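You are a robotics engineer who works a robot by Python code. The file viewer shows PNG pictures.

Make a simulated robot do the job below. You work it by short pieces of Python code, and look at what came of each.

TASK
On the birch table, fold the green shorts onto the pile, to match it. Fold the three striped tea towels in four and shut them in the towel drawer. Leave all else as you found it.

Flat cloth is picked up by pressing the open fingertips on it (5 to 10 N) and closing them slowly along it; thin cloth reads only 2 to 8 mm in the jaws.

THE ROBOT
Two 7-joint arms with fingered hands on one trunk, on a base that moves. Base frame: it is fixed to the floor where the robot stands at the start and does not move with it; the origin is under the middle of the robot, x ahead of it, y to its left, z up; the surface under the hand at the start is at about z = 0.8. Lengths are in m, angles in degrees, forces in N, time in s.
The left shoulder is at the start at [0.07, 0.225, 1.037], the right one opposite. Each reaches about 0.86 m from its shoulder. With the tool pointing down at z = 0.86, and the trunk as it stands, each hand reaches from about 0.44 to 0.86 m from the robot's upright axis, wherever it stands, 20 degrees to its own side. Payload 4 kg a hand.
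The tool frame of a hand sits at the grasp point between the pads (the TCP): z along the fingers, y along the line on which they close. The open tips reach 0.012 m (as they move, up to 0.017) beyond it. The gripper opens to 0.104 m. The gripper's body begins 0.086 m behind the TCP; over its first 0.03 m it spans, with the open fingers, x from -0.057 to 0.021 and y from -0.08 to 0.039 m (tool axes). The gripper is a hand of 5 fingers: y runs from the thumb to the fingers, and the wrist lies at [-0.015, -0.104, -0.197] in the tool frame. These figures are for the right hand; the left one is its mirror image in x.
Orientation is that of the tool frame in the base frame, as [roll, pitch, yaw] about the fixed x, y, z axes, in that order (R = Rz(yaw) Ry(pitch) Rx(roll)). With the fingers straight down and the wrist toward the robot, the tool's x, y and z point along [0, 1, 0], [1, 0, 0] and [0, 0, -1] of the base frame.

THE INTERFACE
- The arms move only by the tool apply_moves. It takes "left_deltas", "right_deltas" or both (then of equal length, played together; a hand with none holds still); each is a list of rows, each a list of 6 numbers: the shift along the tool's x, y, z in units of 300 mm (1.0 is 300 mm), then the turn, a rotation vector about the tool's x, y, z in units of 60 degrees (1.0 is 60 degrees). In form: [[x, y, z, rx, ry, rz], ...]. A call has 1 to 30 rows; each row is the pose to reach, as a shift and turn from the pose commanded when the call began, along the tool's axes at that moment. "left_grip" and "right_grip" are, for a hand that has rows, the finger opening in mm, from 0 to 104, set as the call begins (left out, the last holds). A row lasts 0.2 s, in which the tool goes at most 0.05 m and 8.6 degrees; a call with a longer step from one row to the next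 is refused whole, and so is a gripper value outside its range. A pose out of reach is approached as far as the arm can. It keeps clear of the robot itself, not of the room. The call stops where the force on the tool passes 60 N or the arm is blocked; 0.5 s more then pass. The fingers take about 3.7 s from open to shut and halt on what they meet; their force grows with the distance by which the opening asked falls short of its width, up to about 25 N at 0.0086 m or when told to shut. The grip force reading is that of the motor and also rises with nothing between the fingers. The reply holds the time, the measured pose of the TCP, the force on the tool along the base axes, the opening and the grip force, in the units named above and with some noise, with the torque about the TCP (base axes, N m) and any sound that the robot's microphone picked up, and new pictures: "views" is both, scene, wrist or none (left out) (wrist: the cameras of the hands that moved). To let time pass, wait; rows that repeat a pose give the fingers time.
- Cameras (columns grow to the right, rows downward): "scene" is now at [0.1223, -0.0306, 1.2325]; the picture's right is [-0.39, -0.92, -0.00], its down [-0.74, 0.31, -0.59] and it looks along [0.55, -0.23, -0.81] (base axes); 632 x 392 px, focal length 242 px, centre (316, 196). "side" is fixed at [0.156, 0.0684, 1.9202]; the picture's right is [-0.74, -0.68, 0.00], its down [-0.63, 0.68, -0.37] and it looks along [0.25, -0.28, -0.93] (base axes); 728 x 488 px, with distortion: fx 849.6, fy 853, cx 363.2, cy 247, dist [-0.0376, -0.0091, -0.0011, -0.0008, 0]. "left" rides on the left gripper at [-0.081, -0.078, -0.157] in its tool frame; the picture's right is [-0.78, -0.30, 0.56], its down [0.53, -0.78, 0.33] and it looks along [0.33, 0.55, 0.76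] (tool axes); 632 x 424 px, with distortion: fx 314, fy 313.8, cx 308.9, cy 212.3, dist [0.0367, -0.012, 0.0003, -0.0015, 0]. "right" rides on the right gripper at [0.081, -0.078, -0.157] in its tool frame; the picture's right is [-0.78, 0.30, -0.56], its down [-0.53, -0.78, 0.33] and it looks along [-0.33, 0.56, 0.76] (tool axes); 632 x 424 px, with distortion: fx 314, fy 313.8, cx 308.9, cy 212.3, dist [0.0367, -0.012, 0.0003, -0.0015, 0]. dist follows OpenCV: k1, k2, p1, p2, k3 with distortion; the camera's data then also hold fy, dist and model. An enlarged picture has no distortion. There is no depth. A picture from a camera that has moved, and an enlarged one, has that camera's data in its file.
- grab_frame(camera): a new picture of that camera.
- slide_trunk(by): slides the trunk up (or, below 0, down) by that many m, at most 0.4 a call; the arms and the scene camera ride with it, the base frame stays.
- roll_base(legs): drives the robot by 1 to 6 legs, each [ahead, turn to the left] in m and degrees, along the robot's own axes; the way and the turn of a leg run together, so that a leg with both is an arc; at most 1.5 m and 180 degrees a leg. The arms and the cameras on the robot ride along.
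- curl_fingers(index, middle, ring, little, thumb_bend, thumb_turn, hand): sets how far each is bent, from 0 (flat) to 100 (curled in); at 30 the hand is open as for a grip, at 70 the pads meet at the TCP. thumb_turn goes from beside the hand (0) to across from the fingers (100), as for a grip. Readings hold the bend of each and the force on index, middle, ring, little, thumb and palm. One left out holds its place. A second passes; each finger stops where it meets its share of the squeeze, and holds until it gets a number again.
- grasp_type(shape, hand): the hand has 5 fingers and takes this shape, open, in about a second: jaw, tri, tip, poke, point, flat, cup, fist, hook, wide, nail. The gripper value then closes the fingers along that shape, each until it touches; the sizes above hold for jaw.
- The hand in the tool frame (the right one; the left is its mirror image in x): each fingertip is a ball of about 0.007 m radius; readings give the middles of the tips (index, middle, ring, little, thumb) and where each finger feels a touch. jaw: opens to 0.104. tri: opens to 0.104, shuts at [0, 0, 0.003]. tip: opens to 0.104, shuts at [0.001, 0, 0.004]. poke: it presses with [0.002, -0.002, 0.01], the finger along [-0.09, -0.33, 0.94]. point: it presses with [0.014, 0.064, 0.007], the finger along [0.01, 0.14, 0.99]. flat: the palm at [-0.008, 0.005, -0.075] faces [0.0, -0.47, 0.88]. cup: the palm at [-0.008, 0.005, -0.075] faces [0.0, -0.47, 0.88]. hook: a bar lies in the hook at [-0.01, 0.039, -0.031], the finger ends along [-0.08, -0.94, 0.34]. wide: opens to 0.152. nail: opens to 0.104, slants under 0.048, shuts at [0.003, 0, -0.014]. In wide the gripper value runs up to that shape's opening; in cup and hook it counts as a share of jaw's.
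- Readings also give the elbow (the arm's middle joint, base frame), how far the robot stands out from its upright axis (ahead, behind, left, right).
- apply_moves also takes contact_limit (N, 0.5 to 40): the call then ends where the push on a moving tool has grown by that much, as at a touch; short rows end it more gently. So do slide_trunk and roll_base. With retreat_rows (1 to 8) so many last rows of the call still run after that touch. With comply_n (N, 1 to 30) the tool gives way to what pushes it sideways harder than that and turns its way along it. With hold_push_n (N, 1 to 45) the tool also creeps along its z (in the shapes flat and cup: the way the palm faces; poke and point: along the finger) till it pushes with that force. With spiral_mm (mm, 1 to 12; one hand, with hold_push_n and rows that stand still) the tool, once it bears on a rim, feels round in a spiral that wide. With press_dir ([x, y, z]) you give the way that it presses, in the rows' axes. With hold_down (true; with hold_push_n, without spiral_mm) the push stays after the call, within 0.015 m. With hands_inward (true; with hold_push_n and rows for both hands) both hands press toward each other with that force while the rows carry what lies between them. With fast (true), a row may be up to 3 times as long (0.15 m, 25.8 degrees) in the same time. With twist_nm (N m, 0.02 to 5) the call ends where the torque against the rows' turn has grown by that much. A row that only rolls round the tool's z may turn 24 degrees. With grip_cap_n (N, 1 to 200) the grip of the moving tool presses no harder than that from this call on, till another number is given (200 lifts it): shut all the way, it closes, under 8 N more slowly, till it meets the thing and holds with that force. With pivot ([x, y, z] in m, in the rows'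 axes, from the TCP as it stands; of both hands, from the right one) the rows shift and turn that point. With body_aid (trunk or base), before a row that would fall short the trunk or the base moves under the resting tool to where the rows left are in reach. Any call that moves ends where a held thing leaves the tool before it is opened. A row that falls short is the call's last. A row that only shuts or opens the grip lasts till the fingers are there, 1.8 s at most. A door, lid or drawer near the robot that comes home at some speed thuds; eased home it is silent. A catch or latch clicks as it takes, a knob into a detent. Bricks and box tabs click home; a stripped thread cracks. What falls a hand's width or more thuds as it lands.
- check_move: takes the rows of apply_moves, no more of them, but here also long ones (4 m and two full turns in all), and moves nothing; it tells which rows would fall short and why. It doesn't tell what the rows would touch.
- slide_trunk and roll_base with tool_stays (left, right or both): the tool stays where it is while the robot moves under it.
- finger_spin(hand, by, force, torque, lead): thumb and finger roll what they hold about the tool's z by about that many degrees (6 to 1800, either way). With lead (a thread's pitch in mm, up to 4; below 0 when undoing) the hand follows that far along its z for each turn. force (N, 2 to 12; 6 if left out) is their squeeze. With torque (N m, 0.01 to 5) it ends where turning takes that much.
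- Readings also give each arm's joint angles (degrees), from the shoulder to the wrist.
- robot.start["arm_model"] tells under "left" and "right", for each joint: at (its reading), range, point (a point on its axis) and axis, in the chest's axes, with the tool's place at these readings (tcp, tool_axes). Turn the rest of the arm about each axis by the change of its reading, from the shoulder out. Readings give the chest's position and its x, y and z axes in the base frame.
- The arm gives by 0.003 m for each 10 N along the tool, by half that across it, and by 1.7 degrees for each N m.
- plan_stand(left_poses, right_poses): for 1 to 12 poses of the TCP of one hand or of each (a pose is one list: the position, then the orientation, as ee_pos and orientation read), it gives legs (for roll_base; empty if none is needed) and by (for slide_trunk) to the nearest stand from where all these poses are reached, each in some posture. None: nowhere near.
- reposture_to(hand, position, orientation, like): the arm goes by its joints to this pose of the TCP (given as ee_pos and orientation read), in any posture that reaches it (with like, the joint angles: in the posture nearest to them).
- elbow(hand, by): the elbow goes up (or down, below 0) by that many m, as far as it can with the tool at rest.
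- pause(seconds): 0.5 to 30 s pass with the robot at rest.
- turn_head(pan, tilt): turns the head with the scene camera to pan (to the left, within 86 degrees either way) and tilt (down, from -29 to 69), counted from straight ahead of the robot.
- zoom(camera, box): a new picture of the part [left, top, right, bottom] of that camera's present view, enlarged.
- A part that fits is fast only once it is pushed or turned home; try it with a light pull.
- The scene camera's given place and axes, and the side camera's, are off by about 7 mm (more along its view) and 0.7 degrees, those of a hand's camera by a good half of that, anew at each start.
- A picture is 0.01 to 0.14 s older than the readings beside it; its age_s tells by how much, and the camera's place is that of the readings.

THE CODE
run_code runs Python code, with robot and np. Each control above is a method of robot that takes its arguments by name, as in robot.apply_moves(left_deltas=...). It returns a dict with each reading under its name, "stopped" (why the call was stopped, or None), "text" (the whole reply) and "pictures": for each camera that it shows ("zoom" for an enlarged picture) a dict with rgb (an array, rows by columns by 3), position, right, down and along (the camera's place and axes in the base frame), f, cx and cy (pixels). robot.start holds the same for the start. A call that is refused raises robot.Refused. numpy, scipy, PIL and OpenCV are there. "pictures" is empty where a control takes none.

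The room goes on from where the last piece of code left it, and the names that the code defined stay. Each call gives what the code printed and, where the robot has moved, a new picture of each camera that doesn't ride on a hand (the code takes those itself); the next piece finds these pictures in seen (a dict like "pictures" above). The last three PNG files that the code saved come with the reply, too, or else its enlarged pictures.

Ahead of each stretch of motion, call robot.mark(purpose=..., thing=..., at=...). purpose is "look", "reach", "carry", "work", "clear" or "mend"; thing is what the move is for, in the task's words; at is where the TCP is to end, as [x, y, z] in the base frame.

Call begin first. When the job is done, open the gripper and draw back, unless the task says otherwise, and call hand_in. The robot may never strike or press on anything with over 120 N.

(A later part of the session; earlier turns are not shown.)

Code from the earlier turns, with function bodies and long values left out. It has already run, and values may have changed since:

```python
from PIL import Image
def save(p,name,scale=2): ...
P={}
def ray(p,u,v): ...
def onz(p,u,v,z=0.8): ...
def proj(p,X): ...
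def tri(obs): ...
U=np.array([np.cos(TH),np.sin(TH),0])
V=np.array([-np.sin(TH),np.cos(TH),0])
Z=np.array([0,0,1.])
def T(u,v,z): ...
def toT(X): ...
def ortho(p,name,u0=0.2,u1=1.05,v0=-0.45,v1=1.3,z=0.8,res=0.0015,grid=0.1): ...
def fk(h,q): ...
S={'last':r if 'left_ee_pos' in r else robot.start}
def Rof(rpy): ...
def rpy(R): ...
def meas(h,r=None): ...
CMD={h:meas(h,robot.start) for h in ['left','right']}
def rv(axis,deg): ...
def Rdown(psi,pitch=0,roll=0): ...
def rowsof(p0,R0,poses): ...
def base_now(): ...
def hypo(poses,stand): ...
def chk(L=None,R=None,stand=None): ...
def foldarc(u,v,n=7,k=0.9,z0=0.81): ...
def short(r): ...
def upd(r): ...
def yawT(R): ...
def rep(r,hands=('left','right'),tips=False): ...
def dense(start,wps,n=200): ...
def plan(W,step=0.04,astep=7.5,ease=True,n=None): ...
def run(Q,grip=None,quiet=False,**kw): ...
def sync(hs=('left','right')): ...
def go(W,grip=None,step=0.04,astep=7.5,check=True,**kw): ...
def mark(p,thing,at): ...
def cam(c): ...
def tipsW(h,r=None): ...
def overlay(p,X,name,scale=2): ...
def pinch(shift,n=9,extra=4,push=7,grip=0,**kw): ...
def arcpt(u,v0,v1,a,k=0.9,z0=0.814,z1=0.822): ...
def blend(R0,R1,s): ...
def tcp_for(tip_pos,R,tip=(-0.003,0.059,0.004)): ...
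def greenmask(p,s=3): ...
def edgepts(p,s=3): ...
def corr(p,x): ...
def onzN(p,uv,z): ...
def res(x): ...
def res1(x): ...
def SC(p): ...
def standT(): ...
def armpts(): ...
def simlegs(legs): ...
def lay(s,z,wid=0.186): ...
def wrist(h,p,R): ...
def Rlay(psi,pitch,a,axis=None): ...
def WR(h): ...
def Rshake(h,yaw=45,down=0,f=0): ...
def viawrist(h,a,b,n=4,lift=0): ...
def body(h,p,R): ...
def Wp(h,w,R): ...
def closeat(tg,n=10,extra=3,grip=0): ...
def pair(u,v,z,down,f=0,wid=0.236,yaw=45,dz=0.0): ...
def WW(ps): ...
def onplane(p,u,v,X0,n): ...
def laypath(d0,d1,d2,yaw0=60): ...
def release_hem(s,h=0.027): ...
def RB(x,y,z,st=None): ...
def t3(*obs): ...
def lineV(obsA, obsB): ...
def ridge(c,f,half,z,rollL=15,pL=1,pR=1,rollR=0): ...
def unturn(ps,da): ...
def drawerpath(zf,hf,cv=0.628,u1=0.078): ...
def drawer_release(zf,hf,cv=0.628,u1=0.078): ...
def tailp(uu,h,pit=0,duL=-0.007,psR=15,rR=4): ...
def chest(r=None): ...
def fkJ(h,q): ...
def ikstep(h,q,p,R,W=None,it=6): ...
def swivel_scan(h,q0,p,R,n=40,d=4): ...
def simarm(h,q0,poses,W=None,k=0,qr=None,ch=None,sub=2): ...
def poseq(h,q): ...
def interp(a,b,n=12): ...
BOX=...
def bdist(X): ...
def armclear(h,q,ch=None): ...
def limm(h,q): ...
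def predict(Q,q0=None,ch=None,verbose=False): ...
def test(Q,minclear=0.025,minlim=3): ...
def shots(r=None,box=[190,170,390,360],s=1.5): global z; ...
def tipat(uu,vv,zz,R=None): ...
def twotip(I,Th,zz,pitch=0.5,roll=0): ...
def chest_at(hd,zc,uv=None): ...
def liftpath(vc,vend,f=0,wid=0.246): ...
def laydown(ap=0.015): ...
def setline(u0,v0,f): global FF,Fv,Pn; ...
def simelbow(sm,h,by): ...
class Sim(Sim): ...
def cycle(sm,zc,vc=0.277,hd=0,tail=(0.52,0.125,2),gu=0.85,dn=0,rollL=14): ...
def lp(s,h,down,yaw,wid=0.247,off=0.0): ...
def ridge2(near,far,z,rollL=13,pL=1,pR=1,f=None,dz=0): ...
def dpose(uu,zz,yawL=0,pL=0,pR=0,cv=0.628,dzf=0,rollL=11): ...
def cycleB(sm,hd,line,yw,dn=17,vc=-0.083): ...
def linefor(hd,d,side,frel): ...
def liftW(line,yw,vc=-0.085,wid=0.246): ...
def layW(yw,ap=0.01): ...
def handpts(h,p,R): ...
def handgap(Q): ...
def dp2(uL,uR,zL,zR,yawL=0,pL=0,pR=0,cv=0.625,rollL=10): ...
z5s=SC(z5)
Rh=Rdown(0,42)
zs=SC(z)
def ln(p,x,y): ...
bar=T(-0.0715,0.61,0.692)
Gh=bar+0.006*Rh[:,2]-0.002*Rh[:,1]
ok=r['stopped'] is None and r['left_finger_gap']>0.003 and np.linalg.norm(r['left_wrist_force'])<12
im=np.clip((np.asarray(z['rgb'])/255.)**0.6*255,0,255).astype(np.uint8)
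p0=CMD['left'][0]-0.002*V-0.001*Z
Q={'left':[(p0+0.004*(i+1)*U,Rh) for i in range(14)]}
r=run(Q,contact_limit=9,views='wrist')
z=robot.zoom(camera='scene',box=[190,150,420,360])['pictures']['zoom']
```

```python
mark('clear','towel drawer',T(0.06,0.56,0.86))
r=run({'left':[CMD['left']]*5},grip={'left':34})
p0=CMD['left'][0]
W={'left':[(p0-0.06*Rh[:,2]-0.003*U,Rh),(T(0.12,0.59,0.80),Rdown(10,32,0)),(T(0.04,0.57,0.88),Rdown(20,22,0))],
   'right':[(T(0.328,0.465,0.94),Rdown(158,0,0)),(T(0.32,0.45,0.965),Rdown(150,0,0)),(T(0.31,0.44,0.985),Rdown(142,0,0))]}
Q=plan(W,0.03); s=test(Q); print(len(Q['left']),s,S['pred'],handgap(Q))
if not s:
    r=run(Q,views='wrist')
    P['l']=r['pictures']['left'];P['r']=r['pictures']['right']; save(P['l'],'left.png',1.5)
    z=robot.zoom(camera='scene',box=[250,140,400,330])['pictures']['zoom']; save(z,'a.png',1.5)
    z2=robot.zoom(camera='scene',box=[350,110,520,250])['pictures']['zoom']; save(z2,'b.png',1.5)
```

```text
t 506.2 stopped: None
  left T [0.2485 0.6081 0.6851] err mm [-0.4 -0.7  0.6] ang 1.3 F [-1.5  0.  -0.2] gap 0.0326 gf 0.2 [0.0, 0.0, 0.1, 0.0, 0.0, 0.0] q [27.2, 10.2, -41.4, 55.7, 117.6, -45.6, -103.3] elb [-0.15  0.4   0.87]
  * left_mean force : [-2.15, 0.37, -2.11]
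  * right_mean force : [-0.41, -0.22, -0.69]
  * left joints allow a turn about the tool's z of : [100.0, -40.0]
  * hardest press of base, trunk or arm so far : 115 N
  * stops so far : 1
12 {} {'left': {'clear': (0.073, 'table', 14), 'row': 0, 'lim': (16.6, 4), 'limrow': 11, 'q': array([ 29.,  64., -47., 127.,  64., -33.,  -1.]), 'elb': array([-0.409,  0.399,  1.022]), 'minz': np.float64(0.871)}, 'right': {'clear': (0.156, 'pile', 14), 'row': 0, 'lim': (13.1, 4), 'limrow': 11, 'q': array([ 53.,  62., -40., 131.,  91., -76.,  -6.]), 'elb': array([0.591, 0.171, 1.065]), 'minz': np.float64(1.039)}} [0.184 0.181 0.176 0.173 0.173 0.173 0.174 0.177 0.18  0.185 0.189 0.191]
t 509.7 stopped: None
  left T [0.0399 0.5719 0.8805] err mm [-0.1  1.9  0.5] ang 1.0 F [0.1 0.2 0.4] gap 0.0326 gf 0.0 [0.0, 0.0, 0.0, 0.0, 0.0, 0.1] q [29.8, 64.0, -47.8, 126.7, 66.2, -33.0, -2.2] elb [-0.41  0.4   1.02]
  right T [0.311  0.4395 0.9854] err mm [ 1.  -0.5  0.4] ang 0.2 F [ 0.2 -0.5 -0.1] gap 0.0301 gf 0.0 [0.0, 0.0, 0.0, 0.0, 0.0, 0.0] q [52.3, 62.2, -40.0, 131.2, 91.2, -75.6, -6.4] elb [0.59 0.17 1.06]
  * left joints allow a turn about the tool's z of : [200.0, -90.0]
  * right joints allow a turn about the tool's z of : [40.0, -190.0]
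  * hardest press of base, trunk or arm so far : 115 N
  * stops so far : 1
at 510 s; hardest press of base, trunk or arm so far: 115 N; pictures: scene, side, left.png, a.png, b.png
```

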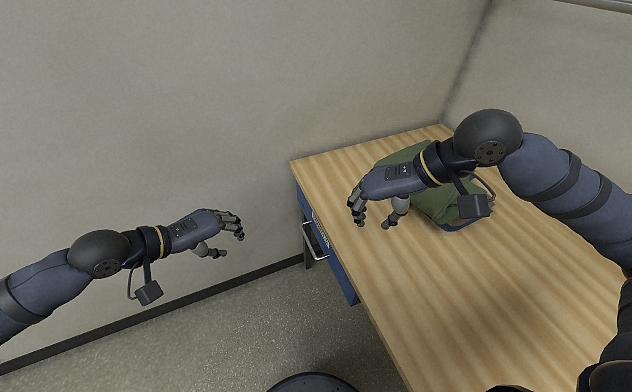

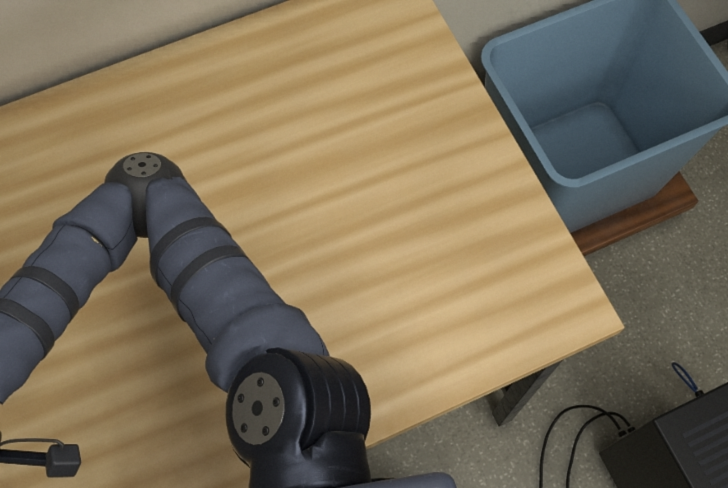

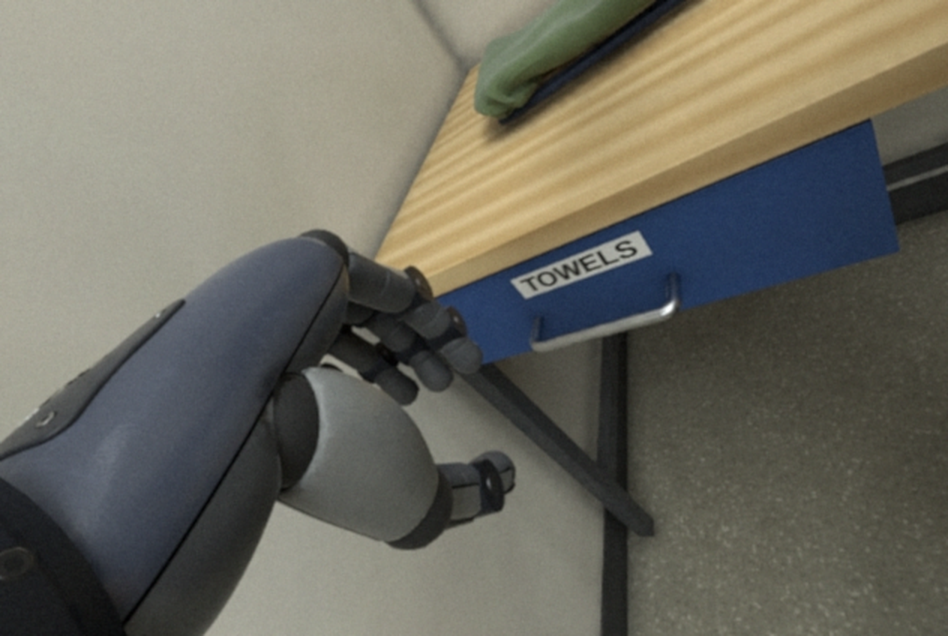

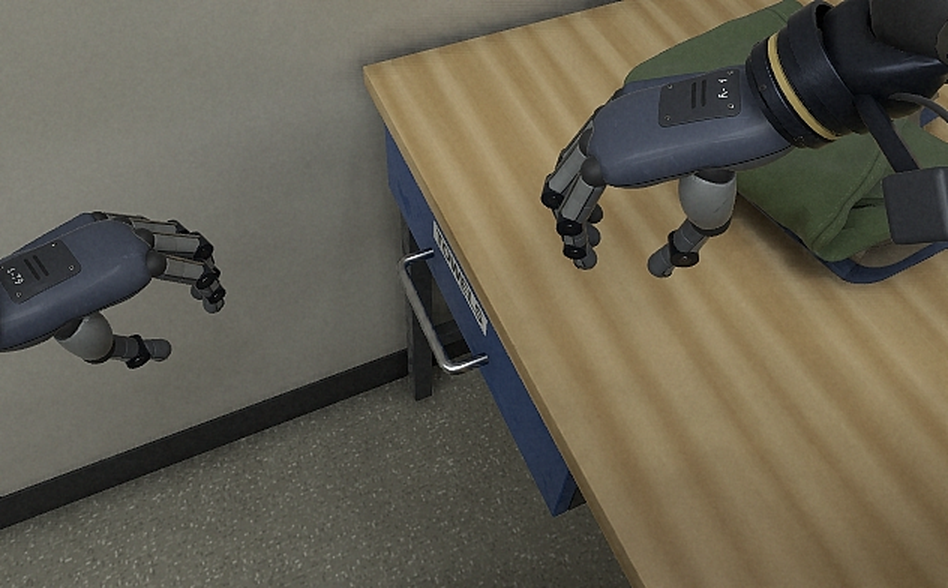

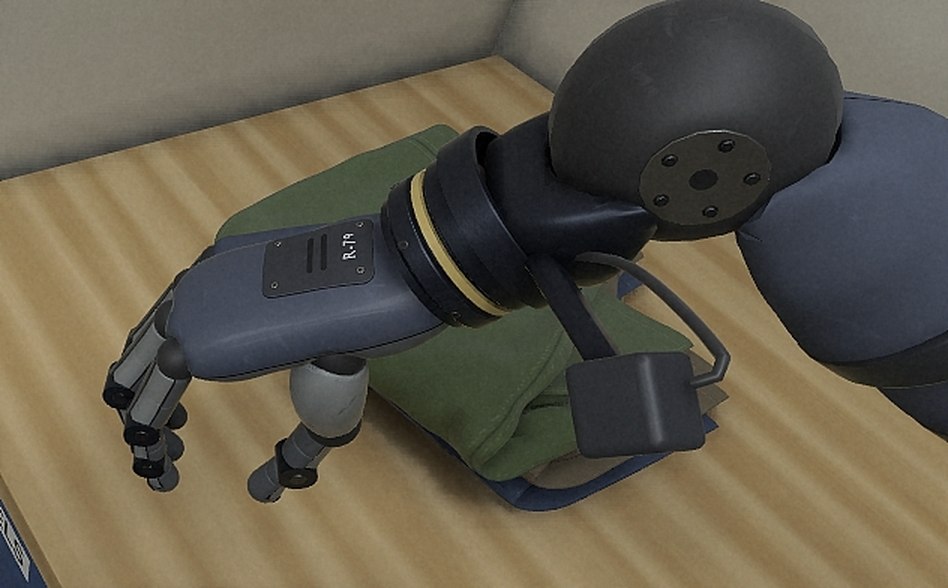

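```python
zs=SC(z)
for a,b in [((421,315),(600,331)),((437,350),(650,317))]:
    o1,d1=ln(zs,*a); o2,d2=ln(P['l'],*b)
    t=np.linalg.solve(np.c_[d1,-d2],o2-o1); print('bar u,z',(o1+t[0]*d1).round(4))
ortho(z5s,'a.png',0.44,0.92,0.36,0.88,0.85,0.0007,0.05)
print([k for k in P.keys()])
print(S['last'].get('hardest press of base, trunk or arm so far'),S['last'].get('stops so far'))
```

```text
bar u,z [0.2385 0.6962]
bar u,z [0.2382 0.696 ]
['s0', 'side0', 's1', 'left0', 'right0', 's2', 's3', 'zl0', 'left', 'right', 's4', 'side4', 'l4', 'r4', 'zp', 'zs', 'l5', 'r5', 's5', 'side5', 's6', 'zp2', 'zr2', 'l7', 'r7', 's7', 'zr3', 'zl3', 'l8', 'r8', 'z8', 'z9', 'r9', 's10', 'sd10', 'sd11', 'side', 'scene', 'z', 'zd', 'l2', 'l3', 'l', 'r', 'zy', 'sc', 'sd', 'z1', 'z2']
115 N 1
at 510 s; hardest press of base, trunk or arm so far: 115 N; pictures: a.png
```

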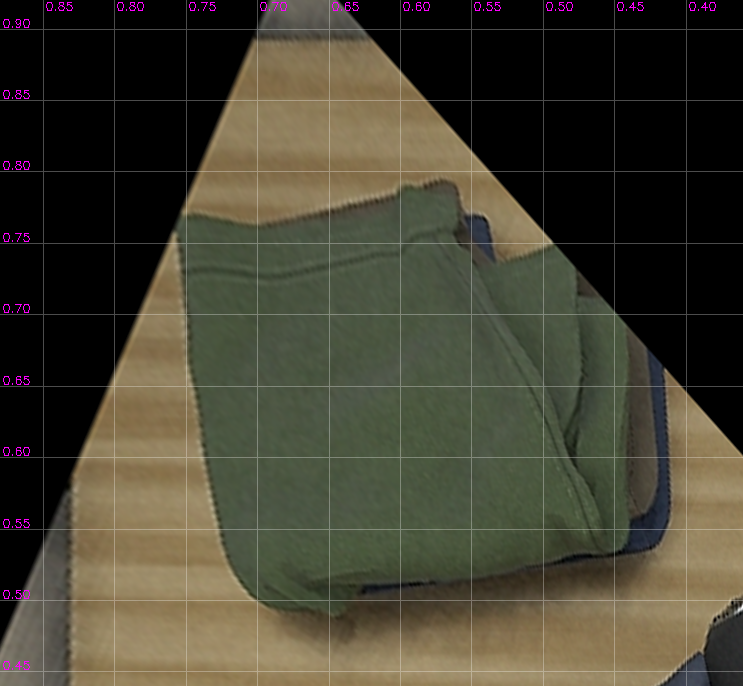

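Request:
hand_in()

```text
Handed in.
```

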